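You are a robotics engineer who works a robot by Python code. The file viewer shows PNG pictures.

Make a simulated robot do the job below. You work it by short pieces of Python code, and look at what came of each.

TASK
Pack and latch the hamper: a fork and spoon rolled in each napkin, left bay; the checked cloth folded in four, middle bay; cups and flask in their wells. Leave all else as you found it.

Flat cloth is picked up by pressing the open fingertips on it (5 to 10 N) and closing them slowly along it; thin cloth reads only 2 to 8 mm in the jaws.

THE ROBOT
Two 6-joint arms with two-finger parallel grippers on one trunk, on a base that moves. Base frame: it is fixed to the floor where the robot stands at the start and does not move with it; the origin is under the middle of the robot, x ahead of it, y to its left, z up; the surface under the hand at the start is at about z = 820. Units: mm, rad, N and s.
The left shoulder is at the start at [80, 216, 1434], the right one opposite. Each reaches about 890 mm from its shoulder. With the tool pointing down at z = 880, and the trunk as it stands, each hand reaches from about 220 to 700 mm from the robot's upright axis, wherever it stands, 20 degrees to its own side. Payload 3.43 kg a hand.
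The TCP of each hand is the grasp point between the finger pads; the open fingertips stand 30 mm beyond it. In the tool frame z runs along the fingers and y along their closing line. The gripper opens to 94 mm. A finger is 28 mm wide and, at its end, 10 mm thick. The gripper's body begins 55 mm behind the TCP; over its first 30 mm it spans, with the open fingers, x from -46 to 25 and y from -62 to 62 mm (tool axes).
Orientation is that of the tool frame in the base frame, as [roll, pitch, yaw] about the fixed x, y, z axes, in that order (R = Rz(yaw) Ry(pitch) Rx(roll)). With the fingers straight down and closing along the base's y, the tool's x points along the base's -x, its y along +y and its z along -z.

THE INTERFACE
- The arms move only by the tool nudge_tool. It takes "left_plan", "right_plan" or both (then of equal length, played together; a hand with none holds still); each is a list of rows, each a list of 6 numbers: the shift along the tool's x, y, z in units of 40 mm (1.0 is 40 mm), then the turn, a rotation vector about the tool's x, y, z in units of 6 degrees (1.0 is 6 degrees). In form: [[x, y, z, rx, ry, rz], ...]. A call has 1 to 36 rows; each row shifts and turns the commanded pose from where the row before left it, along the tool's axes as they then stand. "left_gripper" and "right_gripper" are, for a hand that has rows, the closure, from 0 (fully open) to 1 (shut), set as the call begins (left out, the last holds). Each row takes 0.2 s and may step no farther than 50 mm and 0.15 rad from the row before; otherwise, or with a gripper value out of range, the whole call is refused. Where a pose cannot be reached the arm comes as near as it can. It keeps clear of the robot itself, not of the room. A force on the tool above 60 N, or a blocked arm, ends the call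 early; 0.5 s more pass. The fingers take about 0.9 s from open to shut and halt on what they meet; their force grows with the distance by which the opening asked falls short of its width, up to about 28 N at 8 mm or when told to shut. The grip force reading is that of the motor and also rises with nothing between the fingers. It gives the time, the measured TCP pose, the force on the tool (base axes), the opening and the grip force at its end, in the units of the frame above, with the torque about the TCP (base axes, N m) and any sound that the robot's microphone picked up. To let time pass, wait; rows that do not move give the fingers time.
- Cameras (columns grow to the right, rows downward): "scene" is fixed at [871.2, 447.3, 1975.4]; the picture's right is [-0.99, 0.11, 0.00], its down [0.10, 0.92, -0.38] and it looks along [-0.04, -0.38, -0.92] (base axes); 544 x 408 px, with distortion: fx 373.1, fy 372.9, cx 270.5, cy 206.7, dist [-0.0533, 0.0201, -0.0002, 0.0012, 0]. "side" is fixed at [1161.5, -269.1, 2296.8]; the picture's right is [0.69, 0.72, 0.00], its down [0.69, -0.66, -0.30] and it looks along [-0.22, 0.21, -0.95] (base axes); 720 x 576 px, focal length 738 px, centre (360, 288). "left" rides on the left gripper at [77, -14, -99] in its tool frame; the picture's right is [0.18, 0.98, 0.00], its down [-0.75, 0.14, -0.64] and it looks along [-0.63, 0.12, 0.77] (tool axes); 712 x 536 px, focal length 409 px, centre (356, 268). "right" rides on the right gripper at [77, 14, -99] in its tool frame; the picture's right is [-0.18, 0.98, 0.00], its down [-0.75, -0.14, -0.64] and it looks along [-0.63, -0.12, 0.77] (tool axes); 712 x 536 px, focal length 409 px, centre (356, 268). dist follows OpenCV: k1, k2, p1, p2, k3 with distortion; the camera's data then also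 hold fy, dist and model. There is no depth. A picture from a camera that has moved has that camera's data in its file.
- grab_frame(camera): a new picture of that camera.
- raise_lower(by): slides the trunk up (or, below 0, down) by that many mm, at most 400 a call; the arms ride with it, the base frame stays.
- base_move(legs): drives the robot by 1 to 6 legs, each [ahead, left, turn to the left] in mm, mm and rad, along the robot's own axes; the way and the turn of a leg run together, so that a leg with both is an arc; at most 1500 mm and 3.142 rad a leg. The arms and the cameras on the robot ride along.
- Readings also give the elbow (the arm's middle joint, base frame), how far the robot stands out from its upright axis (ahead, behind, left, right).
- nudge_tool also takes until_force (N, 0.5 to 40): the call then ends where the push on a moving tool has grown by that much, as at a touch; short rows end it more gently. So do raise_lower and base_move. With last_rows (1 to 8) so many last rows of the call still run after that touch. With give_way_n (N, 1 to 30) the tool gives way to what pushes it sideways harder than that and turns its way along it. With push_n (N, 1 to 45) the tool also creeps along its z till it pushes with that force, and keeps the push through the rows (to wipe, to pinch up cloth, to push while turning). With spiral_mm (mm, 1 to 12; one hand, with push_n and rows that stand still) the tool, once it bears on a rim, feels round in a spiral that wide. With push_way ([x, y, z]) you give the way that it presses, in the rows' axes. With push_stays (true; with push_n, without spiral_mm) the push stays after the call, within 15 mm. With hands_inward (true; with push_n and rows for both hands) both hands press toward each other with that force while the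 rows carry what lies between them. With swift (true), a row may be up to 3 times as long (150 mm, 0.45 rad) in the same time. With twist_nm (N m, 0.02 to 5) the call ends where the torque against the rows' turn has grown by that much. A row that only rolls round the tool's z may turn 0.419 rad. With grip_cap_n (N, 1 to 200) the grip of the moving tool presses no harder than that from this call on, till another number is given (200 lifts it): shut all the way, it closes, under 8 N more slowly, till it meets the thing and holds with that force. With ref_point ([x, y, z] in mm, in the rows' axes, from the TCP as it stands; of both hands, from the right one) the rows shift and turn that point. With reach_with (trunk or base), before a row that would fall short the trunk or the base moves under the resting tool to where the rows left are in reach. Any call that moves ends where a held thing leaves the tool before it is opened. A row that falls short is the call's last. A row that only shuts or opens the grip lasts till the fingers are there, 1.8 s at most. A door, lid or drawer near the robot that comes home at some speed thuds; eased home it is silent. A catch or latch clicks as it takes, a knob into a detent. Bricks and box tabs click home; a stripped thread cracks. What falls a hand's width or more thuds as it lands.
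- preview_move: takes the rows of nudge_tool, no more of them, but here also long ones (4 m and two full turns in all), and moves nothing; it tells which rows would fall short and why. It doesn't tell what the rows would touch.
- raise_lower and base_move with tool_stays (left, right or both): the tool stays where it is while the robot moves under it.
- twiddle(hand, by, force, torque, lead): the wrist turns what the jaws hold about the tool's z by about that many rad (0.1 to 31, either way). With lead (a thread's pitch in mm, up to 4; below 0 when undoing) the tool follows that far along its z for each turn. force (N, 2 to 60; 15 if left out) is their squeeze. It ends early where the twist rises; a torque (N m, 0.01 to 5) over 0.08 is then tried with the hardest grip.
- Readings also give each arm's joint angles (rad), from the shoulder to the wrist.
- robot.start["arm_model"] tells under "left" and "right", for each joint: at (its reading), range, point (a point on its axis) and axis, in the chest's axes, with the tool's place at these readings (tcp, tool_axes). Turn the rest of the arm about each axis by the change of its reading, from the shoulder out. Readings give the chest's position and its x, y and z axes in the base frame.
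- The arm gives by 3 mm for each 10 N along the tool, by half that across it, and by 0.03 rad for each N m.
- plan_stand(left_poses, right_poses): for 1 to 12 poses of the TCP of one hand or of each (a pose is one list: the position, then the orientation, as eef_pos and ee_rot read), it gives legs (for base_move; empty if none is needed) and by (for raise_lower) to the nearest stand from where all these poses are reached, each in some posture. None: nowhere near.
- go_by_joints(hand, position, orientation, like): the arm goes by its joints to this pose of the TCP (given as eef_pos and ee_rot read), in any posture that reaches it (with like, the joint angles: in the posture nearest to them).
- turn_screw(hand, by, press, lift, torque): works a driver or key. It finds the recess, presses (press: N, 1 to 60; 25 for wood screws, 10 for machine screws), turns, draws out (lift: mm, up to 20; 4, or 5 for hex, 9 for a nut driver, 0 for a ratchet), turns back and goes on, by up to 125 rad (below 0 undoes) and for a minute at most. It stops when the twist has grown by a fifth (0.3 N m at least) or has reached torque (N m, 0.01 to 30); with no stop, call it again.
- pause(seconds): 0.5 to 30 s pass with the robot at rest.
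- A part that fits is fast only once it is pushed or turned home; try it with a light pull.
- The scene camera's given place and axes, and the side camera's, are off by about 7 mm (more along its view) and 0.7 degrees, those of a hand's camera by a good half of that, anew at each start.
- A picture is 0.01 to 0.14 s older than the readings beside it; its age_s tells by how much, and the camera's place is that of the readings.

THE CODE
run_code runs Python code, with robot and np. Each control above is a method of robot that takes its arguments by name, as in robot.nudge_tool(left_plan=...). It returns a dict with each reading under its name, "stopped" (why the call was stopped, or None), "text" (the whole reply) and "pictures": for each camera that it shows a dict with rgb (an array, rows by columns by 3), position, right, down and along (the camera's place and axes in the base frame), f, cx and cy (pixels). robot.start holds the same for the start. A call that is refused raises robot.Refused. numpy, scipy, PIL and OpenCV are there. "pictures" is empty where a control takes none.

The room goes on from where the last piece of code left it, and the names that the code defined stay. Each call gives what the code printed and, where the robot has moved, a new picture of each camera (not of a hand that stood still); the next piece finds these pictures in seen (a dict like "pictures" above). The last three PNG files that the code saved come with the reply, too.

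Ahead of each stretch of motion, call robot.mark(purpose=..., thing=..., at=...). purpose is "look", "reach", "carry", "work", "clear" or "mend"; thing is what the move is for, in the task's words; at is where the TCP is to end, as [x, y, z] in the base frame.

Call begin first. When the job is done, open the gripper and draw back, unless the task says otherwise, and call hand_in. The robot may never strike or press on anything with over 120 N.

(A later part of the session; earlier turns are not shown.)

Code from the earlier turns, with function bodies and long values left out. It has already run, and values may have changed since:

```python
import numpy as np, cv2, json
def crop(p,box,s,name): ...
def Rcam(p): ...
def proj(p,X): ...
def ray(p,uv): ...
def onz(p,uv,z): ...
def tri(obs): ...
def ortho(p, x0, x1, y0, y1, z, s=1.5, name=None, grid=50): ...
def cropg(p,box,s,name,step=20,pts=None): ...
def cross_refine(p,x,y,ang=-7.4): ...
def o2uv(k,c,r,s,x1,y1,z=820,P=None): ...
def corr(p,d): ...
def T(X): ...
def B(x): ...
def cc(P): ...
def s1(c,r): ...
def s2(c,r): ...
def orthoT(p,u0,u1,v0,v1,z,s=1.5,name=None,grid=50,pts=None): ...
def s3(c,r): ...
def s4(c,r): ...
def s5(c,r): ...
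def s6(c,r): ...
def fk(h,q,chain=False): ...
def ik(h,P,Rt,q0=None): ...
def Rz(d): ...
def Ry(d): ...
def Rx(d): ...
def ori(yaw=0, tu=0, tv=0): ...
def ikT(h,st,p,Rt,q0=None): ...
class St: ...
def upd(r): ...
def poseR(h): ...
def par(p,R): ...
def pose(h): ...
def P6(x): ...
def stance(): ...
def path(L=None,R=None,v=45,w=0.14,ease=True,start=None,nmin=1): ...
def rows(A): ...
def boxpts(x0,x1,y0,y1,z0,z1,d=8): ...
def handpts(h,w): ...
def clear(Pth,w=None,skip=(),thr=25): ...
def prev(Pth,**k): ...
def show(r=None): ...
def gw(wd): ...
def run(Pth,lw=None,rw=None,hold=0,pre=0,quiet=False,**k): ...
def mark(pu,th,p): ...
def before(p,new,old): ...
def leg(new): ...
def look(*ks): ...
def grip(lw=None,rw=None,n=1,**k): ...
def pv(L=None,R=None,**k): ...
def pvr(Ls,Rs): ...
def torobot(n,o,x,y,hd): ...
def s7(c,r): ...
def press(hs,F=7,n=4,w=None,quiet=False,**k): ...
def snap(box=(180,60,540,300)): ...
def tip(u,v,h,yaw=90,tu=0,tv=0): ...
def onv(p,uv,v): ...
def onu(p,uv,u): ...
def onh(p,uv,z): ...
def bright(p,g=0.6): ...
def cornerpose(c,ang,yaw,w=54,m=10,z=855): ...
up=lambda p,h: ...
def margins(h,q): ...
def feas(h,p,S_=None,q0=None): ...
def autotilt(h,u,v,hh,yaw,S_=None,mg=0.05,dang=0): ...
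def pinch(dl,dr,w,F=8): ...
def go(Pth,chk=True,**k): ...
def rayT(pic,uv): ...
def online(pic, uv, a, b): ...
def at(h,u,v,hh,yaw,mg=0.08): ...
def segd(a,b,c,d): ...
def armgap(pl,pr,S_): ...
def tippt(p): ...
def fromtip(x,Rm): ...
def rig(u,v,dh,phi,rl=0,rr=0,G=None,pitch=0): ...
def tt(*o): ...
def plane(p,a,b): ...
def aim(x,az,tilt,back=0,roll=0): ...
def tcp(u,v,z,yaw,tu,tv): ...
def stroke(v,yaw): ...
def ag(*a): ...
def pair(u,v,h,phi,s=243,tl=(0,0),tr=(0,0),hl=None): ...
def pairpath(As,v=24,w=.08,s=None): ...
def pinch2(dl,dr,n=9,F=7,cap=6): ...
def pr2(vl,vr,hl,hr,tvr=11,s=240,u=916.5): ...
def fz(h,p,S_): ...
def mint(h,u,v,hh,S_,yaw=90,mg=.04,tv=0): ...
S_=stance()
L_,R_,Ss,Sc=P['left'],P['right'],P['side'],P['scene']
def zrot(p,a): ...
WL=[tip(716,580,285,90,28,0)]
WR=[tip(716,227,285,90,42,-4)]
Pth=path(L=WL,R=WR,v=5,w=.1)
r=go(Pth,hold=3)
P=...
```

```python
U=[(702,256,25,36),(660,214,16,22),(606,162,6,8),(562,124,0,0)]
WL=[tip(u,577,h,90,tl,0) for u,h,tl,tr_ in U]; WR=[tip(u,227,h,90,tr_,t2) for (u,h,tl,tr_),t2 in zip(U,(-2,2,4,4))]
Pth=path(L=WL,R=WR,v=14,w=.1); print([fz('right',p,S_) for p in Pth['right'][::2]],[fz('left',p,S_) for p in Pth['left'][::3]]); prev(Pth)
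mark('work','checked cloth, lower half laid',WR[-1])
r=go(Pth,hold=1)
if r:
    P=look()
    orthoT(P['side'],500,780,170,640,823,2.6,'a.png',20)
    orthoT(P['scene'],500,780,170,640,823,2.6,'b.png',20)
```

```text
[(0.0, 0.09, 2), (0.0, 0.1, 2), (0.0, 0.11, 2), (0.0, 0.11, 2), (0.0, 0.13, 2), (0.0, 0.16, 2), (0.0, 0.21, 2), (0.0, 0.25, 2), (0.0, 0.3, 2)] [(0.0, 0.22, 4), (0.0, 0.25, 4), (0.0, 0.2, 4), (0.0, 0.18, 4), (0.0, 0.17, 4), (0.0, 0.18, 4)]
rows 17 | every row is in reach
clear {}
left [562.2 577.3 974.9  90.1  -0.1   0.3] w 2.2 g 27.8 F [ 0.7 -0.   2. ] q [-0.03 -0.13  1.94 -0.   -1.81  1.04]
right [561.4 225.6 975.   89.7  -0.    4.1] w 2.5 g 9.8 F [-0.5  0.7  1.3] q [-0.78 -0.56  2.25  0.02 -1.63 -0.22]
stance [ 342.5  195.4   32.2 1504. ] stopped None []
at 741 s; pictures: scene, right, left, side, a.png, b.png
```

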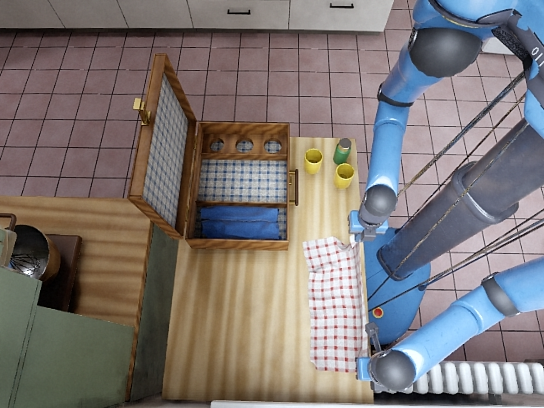

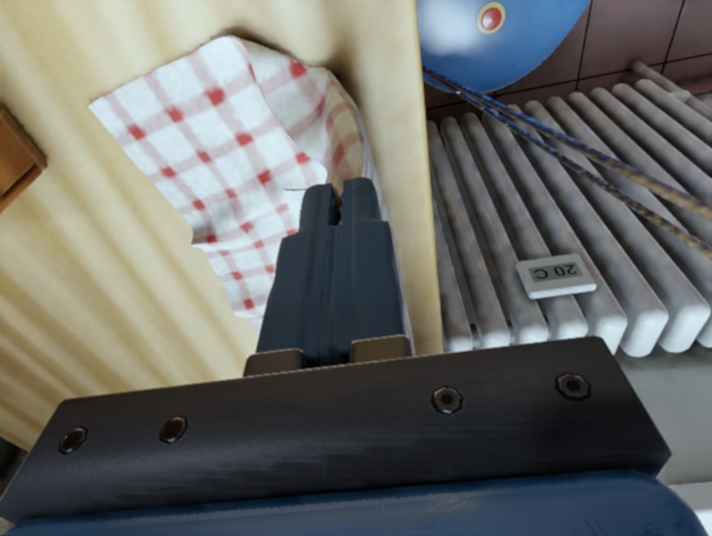

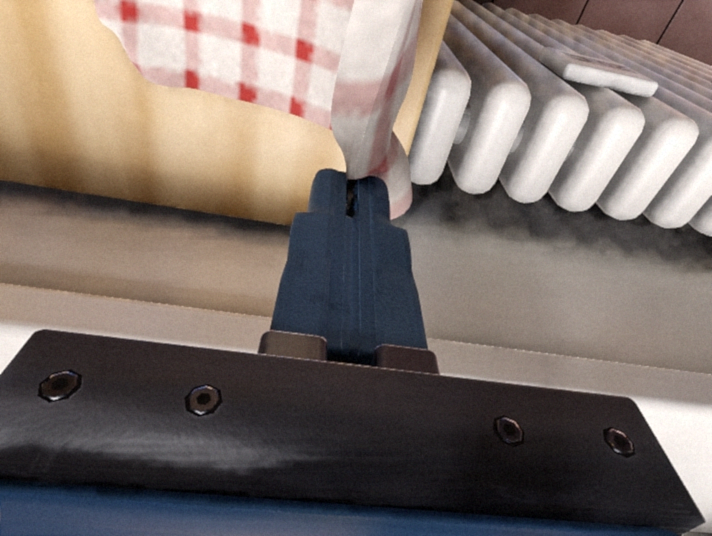

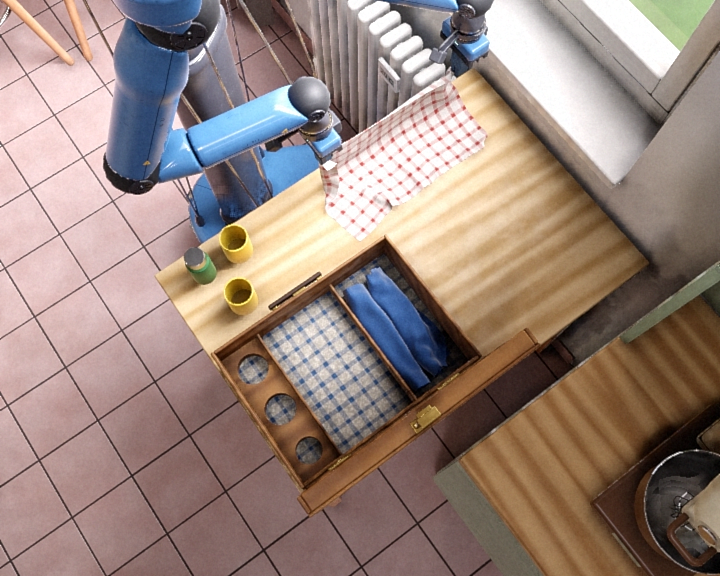

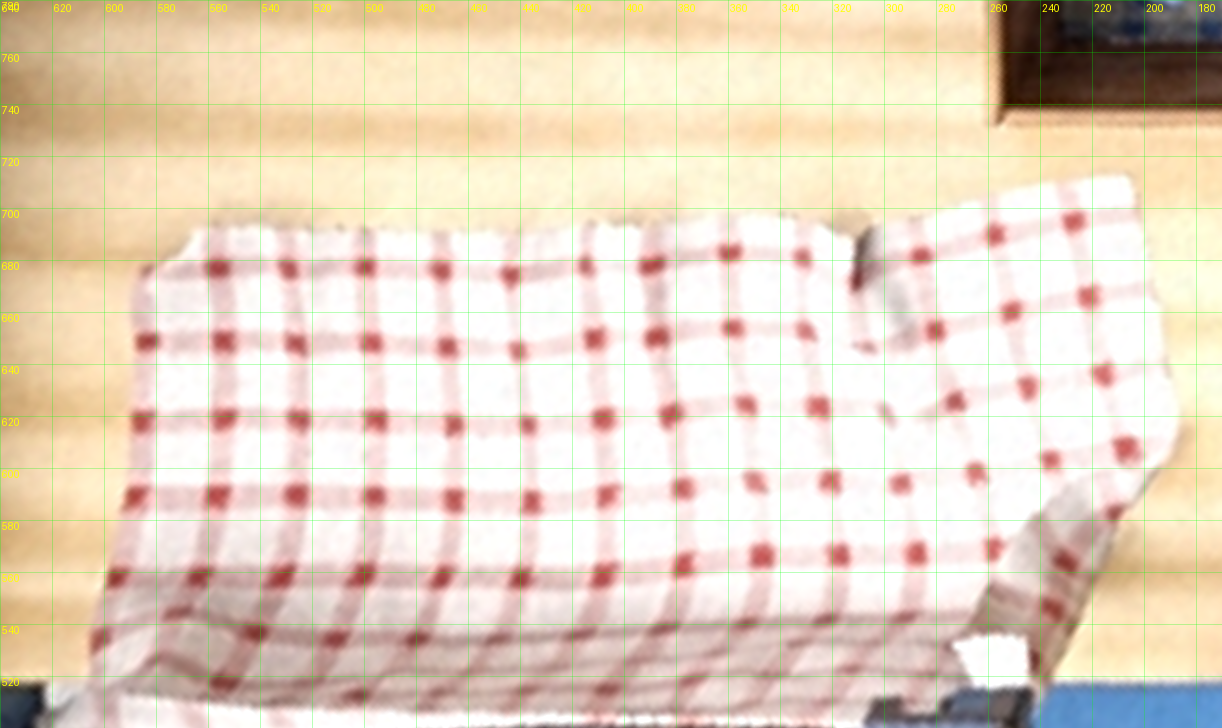

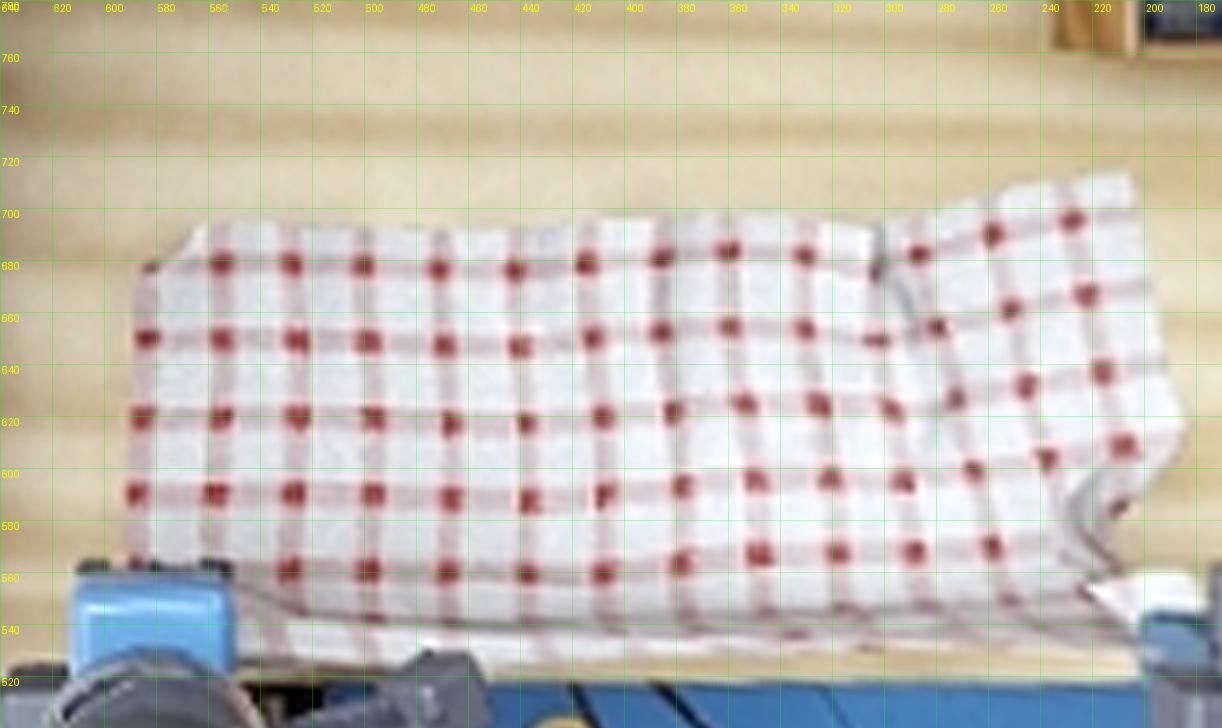

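```python
WL=[tip(590,577,120,90),tip(628,576,102,90)]; WR=[tip(588,229,120,62,0,3),tip(626,233,102,25,0,0)]
Pth=path(L=WL,R=WR,v=12,w=.14); prev(Pth)
mark('work','checked cloth, first fold',tip(685,232,20))
r=go(Pth,hold=1)
if r:
    P=look()
    cropg(P['side'],(290,120,430,260),7,'a.png',10)
    orthoT(P['scene'],500,780,150,640,823,2.4,'b.png',20)
```

```text
rows 10 | every row is in reach
clear {}
left [627.9 576.2 952.8  90.1  -0.1  -0.2] w 2.2 g 28.4 F [-2.1 -2.3  1.9] q [-0.12  0.03  1.7   0.   -1.74  1.13]
right [626.6 233.  953.   25.1   0.1  -0. ] w 2.5 g 9.5 F [-1.1  2.2  1.6] q [-0.49 -0.42  2.11 -0.   -1.69  0.61]
stance [ 342.4  195.2   32.2 1504. ] stopped None []
at 743 s; pictures: scene, right, left, side, a.png, b.png
```

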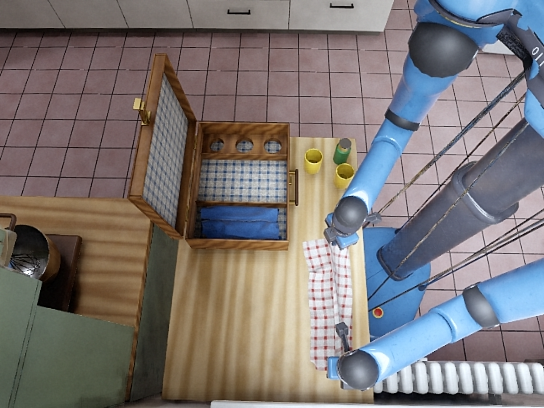

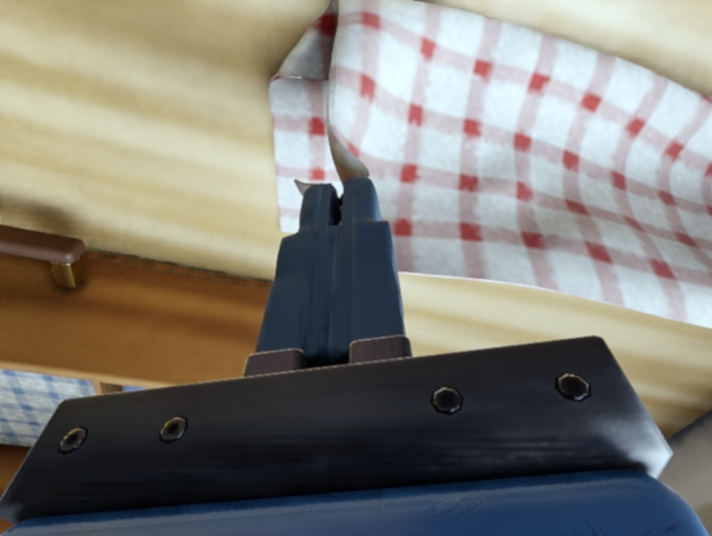

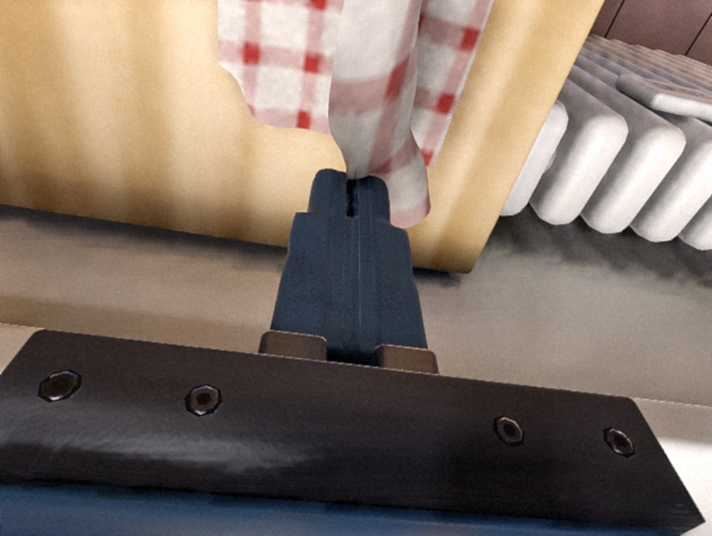

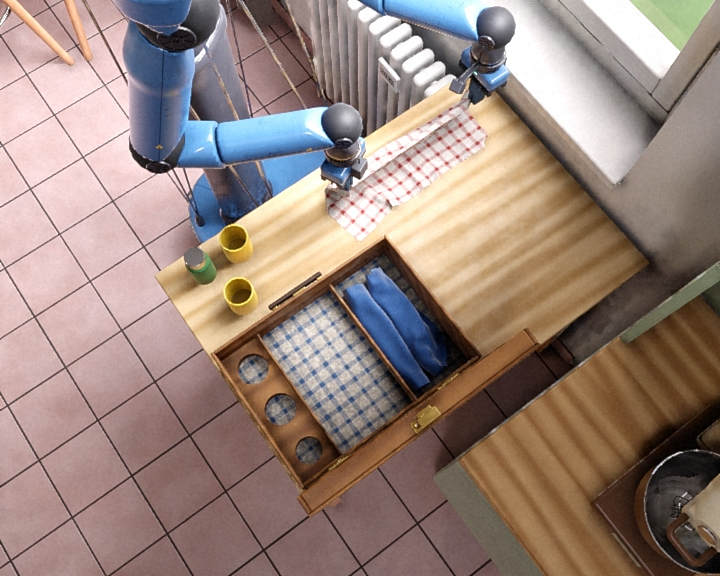

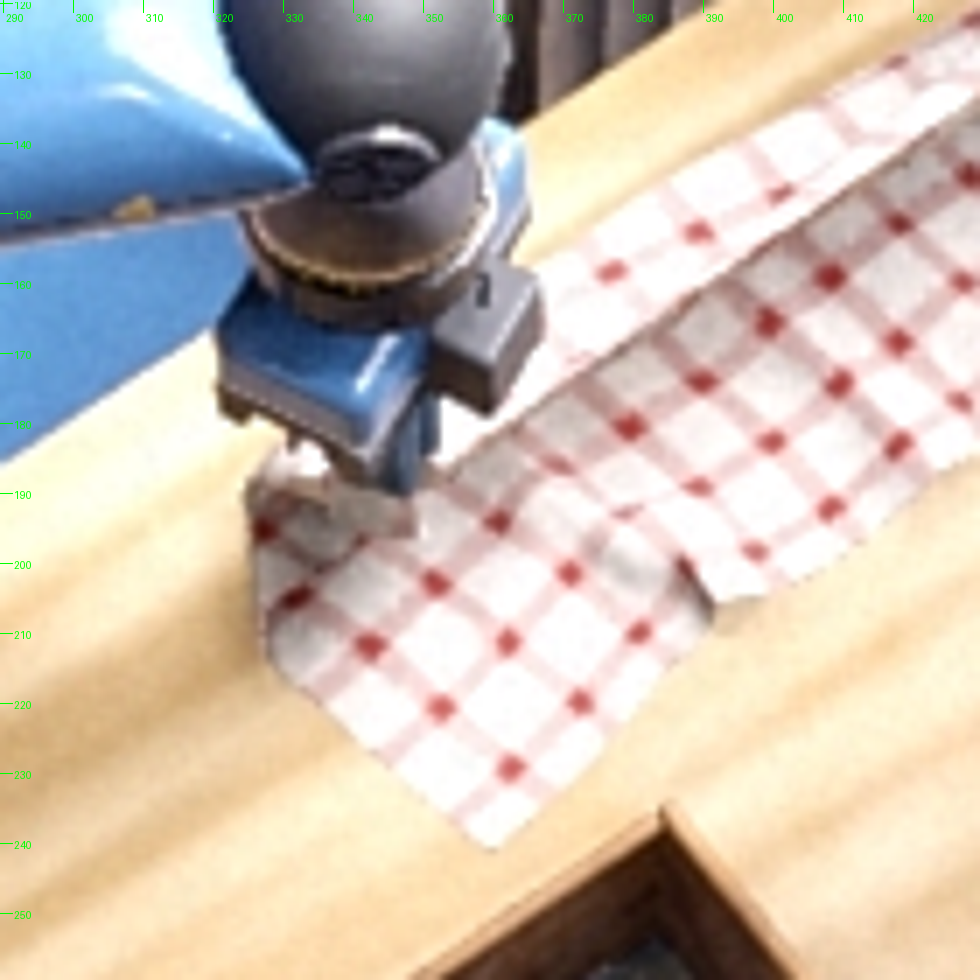

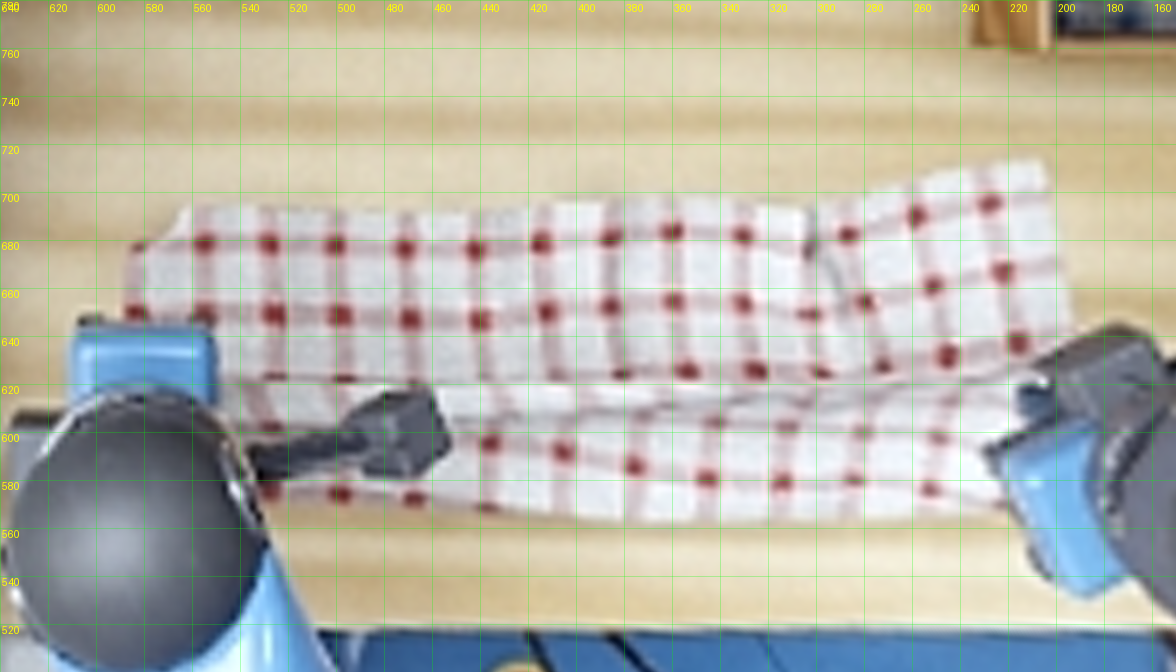

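```python
WL=[tip(656,575,72,90),tip(671,574,36,90)]; WR=[tip(660,230,74,16),tip(680,229,42,12)]
Pth=path(L=WL,R=WR,v=10,w=.14); print(clear(Pth,skip=('table',)))
r=go(Pth,hold=1)
if r:
    P=look()
    cropg(P['side'],(300,130,440,270),7,'a.png',10)
    orthoT(P['side'],520,760,150,640,828,2.4,'b.png',20)
```

```text
{}
left [671.4 573.4 887.   90.    0.2  -0.1] w 2.2 g 27.9 F [-0.3 -4.6  2.2] q [-0.17  0.15  1.35  0.   -1.5   1.18]
right [680.6 230.1 892.8  12.   -0.2  -0. ] w 2.5 g 9.5 F [-1.9  5.2  0.9] q [-0.28 -0.32  1.85  0.   -1.53  0.63]
stance [ 342.5  195.3   32.2 1504. ] stopped None []
at 746 s; pictures: scene, right, left, side, a.png, b.png
```

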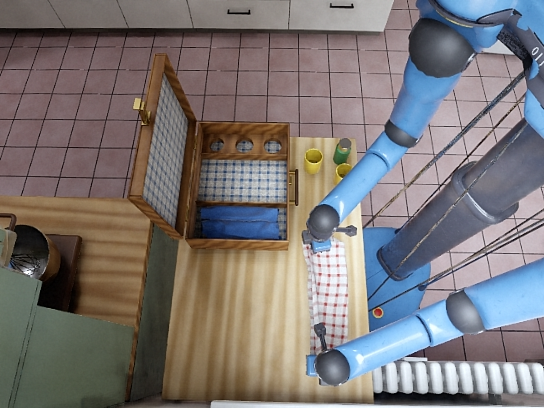

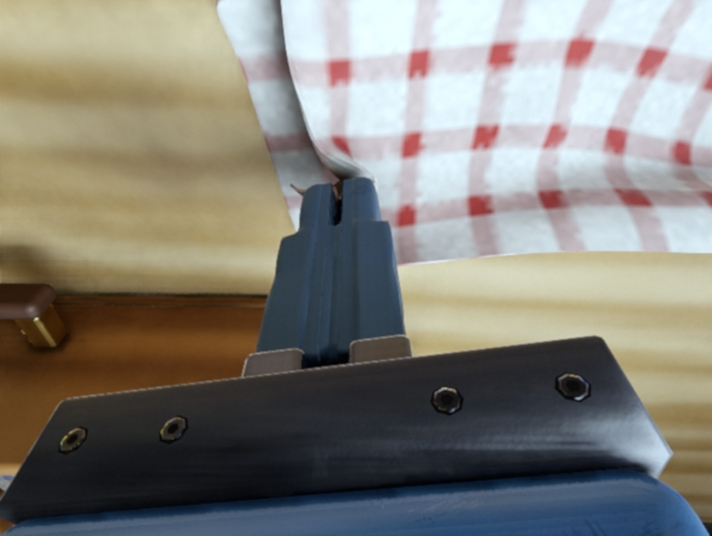

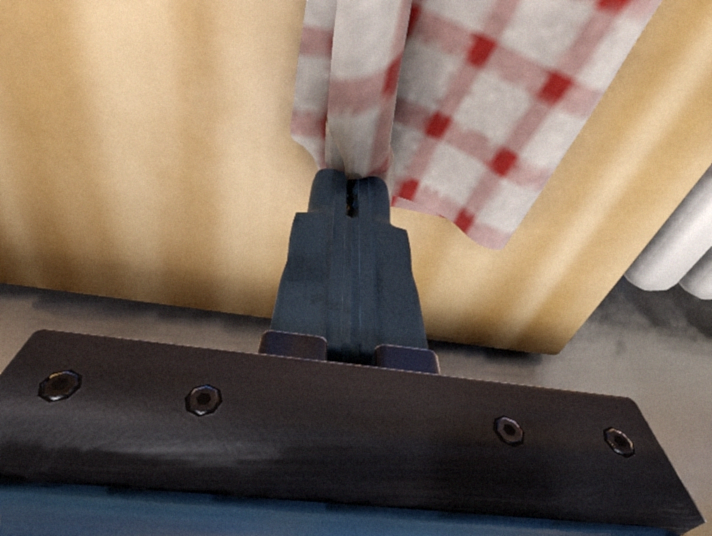

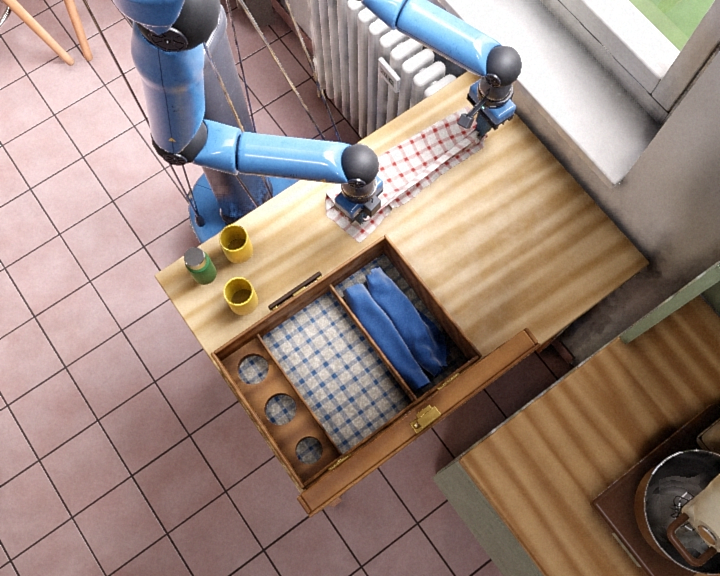

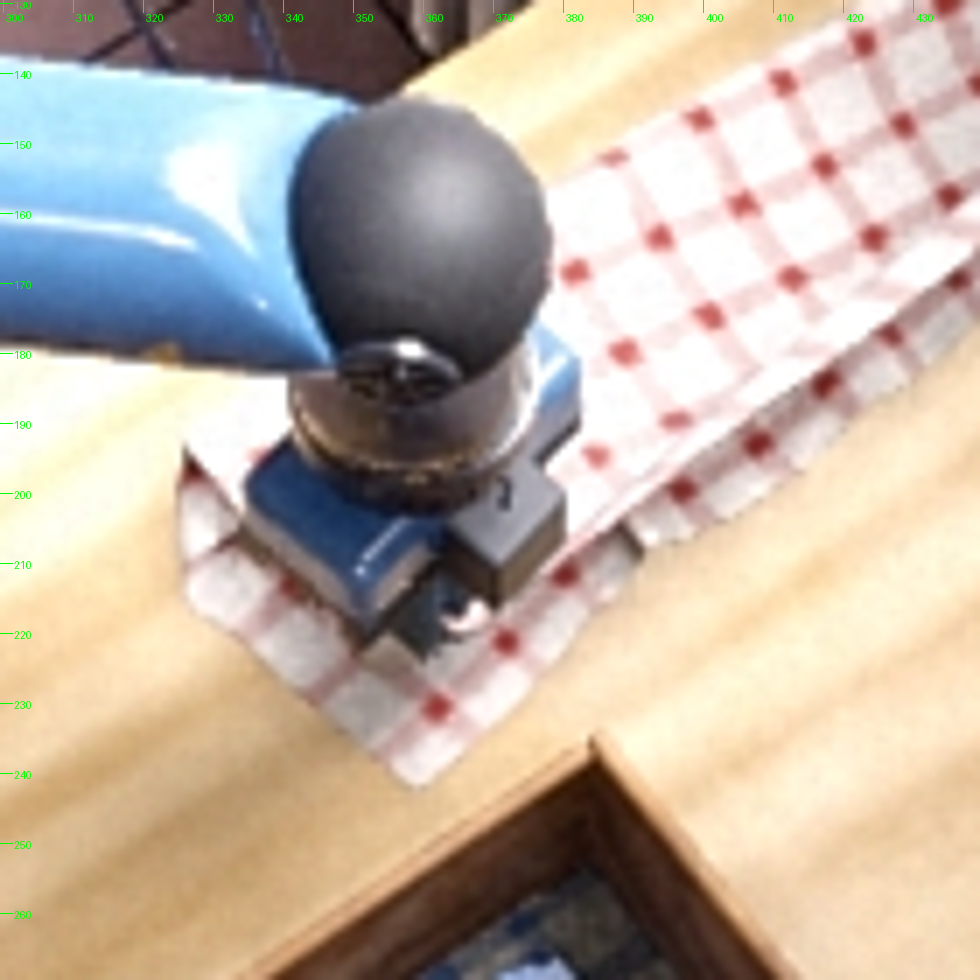

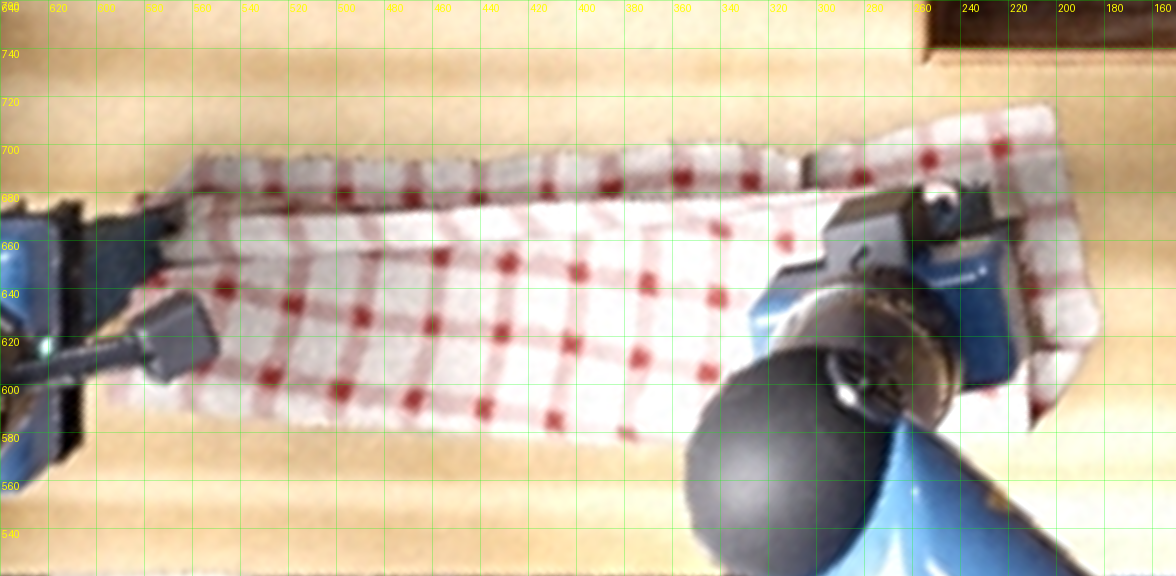

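```python
cropg(P['left'],(270,0,680,270),3,'a.png',20)
orthoT(P['left'],560,720,470,610,832,7,'b.png',10)
orthoT(P['scene'],540,740,170,620,832,2.7,'c.png',20)
```

```text
at 746 s; pictures: a.png, b.png, c.png
```

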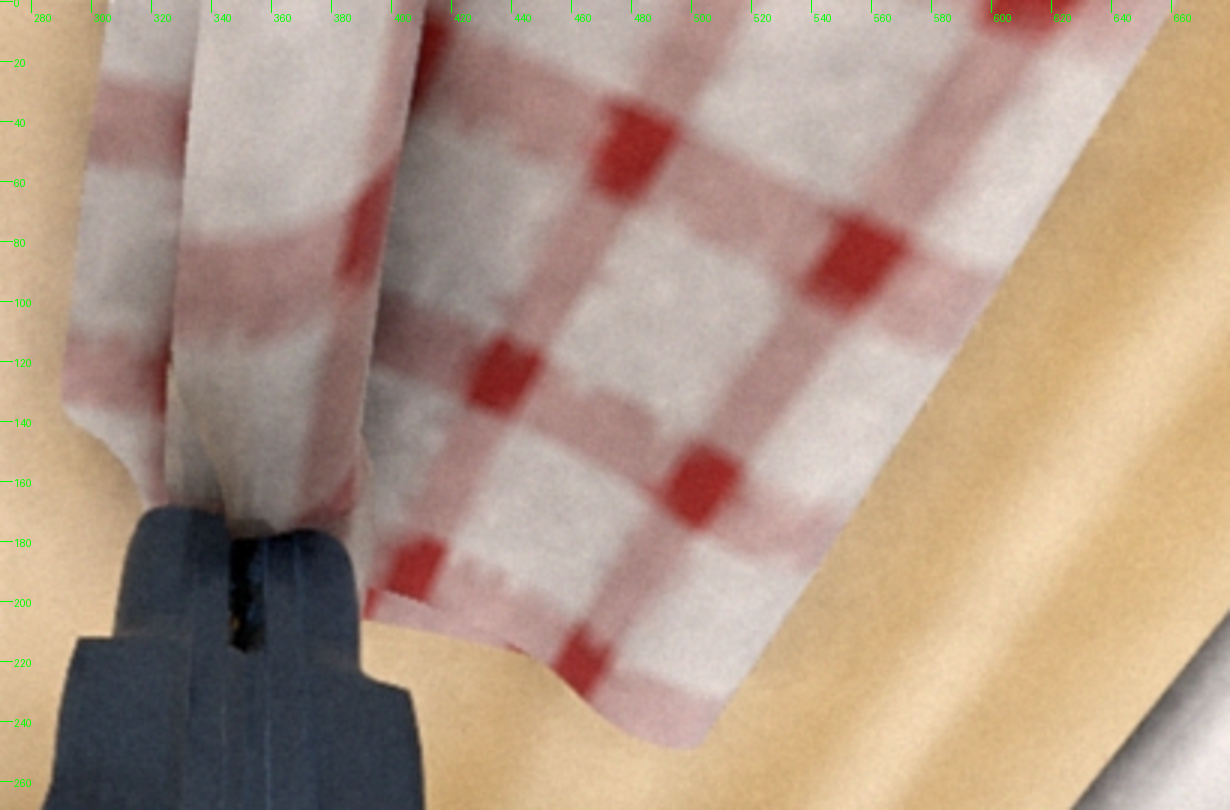

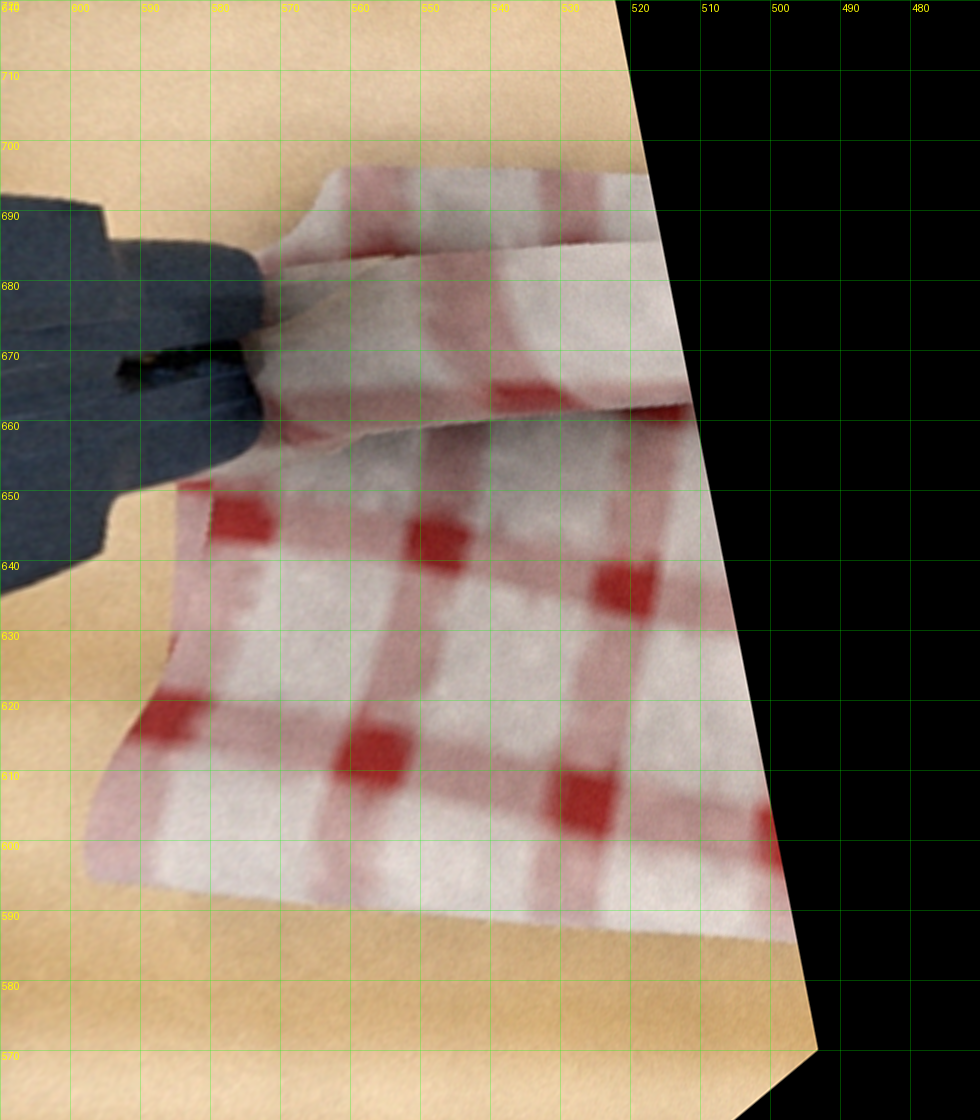

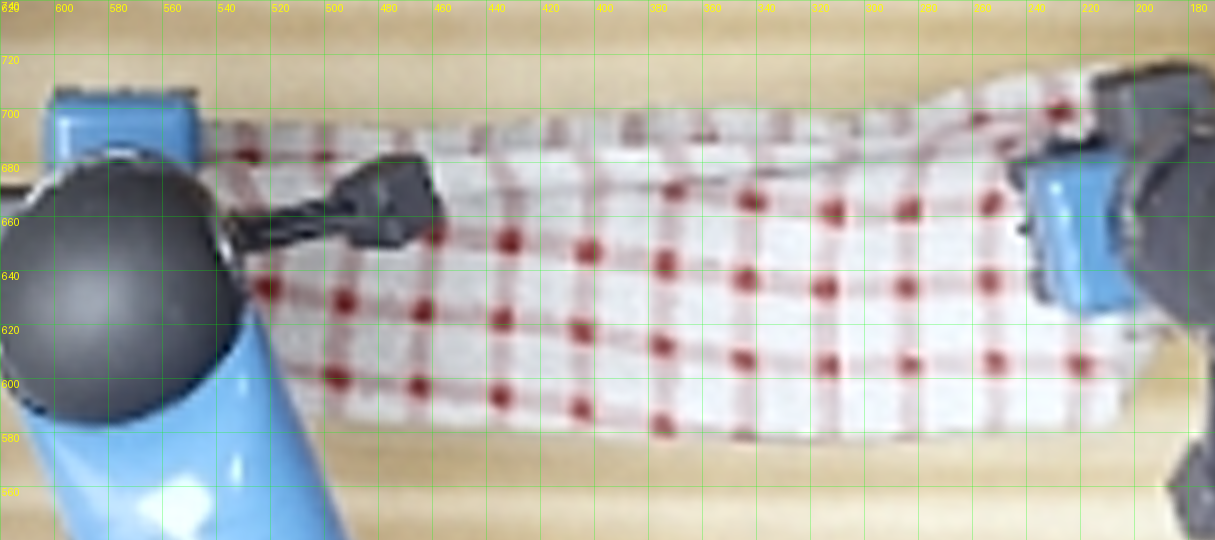

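```python
WL=[tip(642,573,50,92),tip(613,571,50,95),tip(620,571,36,96)]; WR=[tip(676,231,46,13),tip(670,232,46,14),tip(672,232,40,14)]
Pth=path(L=WL,R=WR,v=9,w=.14)
r=go(Pth,hold=1)
if r:
    P=look()
    orthoT(P['scene'],540,740,170,620,832,2.7,'a.png',20)
    orthoT(P['side'],540,740,170,620,832,2.7,'b.png',20)
```

```text
left [619.5 571.2 887.   95.9  -0.1  -0.1] w 2.2 g 28.2 F [ 0.4 -5.5  1. ] q [-0.12  0.01  1.52  0.   -1.53  1.24]
right [671.3 231.5 891.2  13.9   0.1   0.4] w 2.5 g 10.1 F [-1.7  5.6  1.5] q [-0.31 -0.34  1.86  0.   -1.51  0.63]
stance [ 342.2  195.2   32.2 1504. ] stopped None []
at 748 s; pictures: scene, right, left, side, a.png, b.png
```

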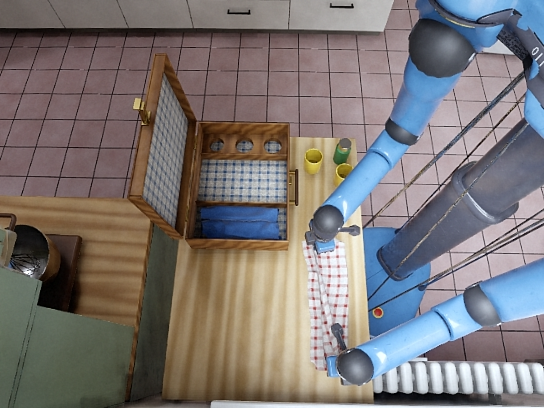

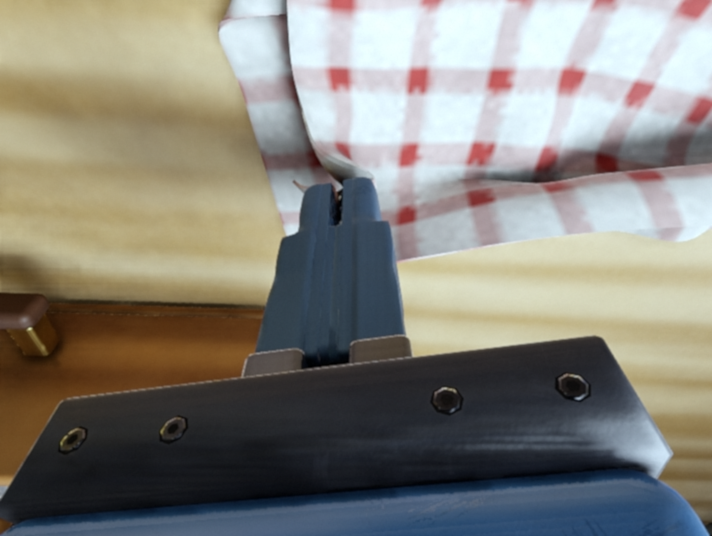

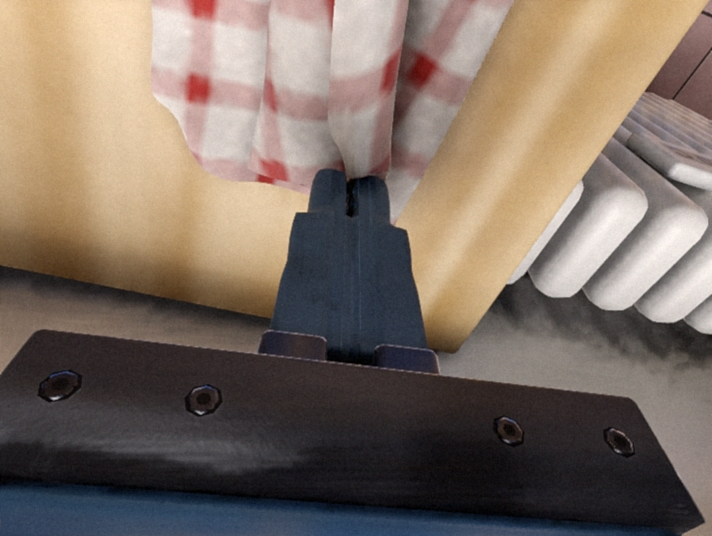

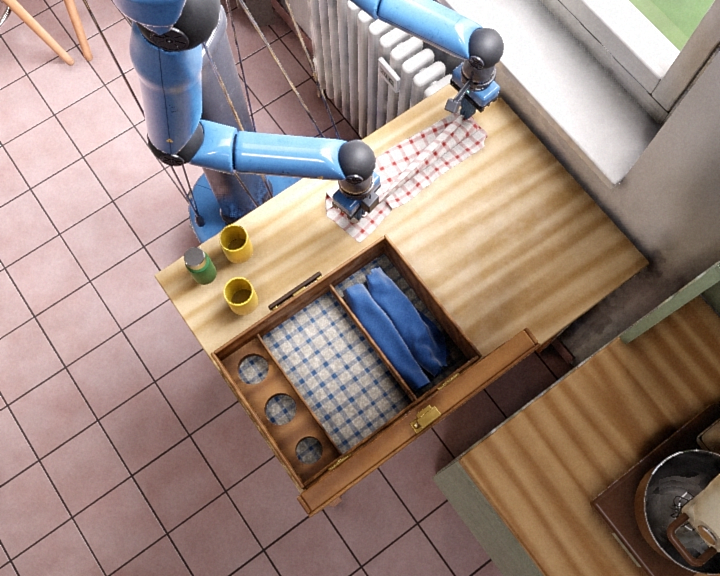

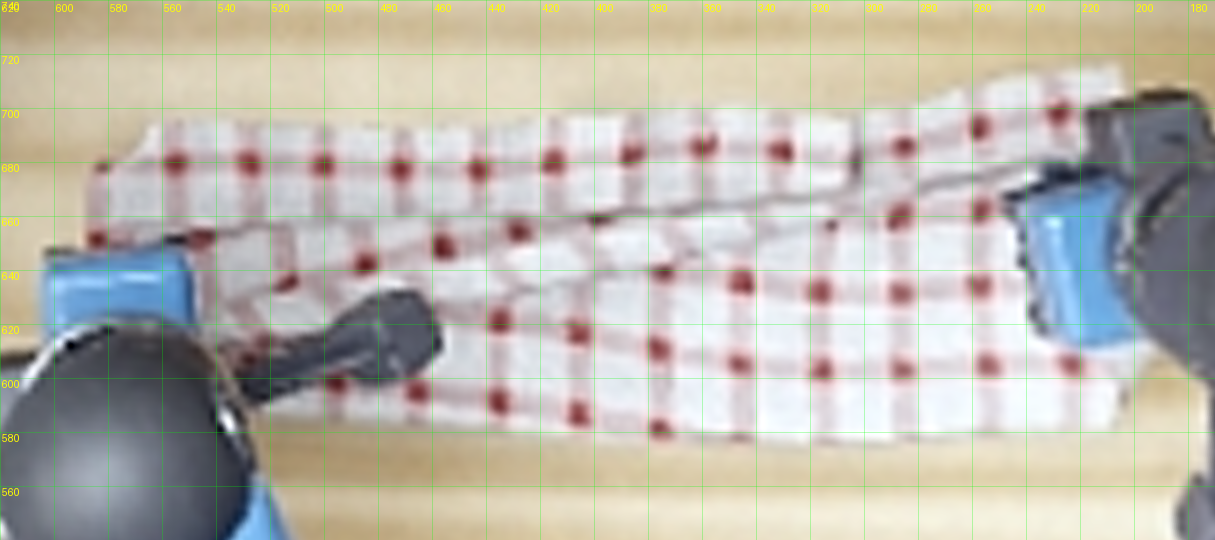

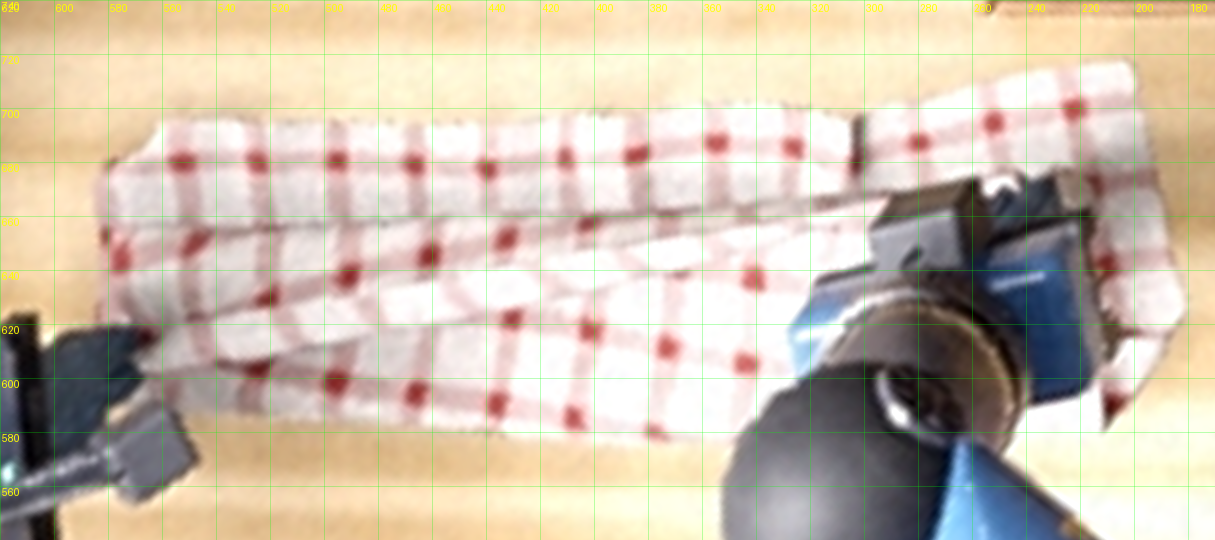

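```python
mark('mend','checked cloth, first fold',tip(561,572,116))
WL=[tip(618,572,85,93),tip(592,572,138,90),tip(576,572,133,90),tip(559,572,114,90)]
WR=[tip(640,233,74,20),tip(596,232,128,30),tip(582,232,126,32),tip(570,232,114,32)]
Pth=path(L=WL,R=WR,v=16,w=.14); prev(Pth)
r=go(Pth,hold=1)
if r:
    P=look()
    orthoT(P['scene'],520,740,170,620,824,2.7,'a.png',20)
    orthoT(P['side'],520,740,170,620,824,2.7,'b.png',20)
```

```text
rows 12 | every row is in reach
clear {}
left [559.3 571.5 965.3  90.5   0.1   0.2] w 2.2 g 27.7 F [-0.1 -0.5  0.6] q [-0.04 -0.14  1.92 -0.   -1.78  1.06]
right [570.3 231.4 964.6  32.    0.   -0.6] w 2.5 g 9.6 F [-0.1  0.6  1.1] q [-0.76 -0.48  2.18 -0.   -1.71  0.76]
stance [ 342.5  195.3   32.2 1504. ] stopped None []
at 751 s; pictures: scene, right, left, side, a.png, b.png
```

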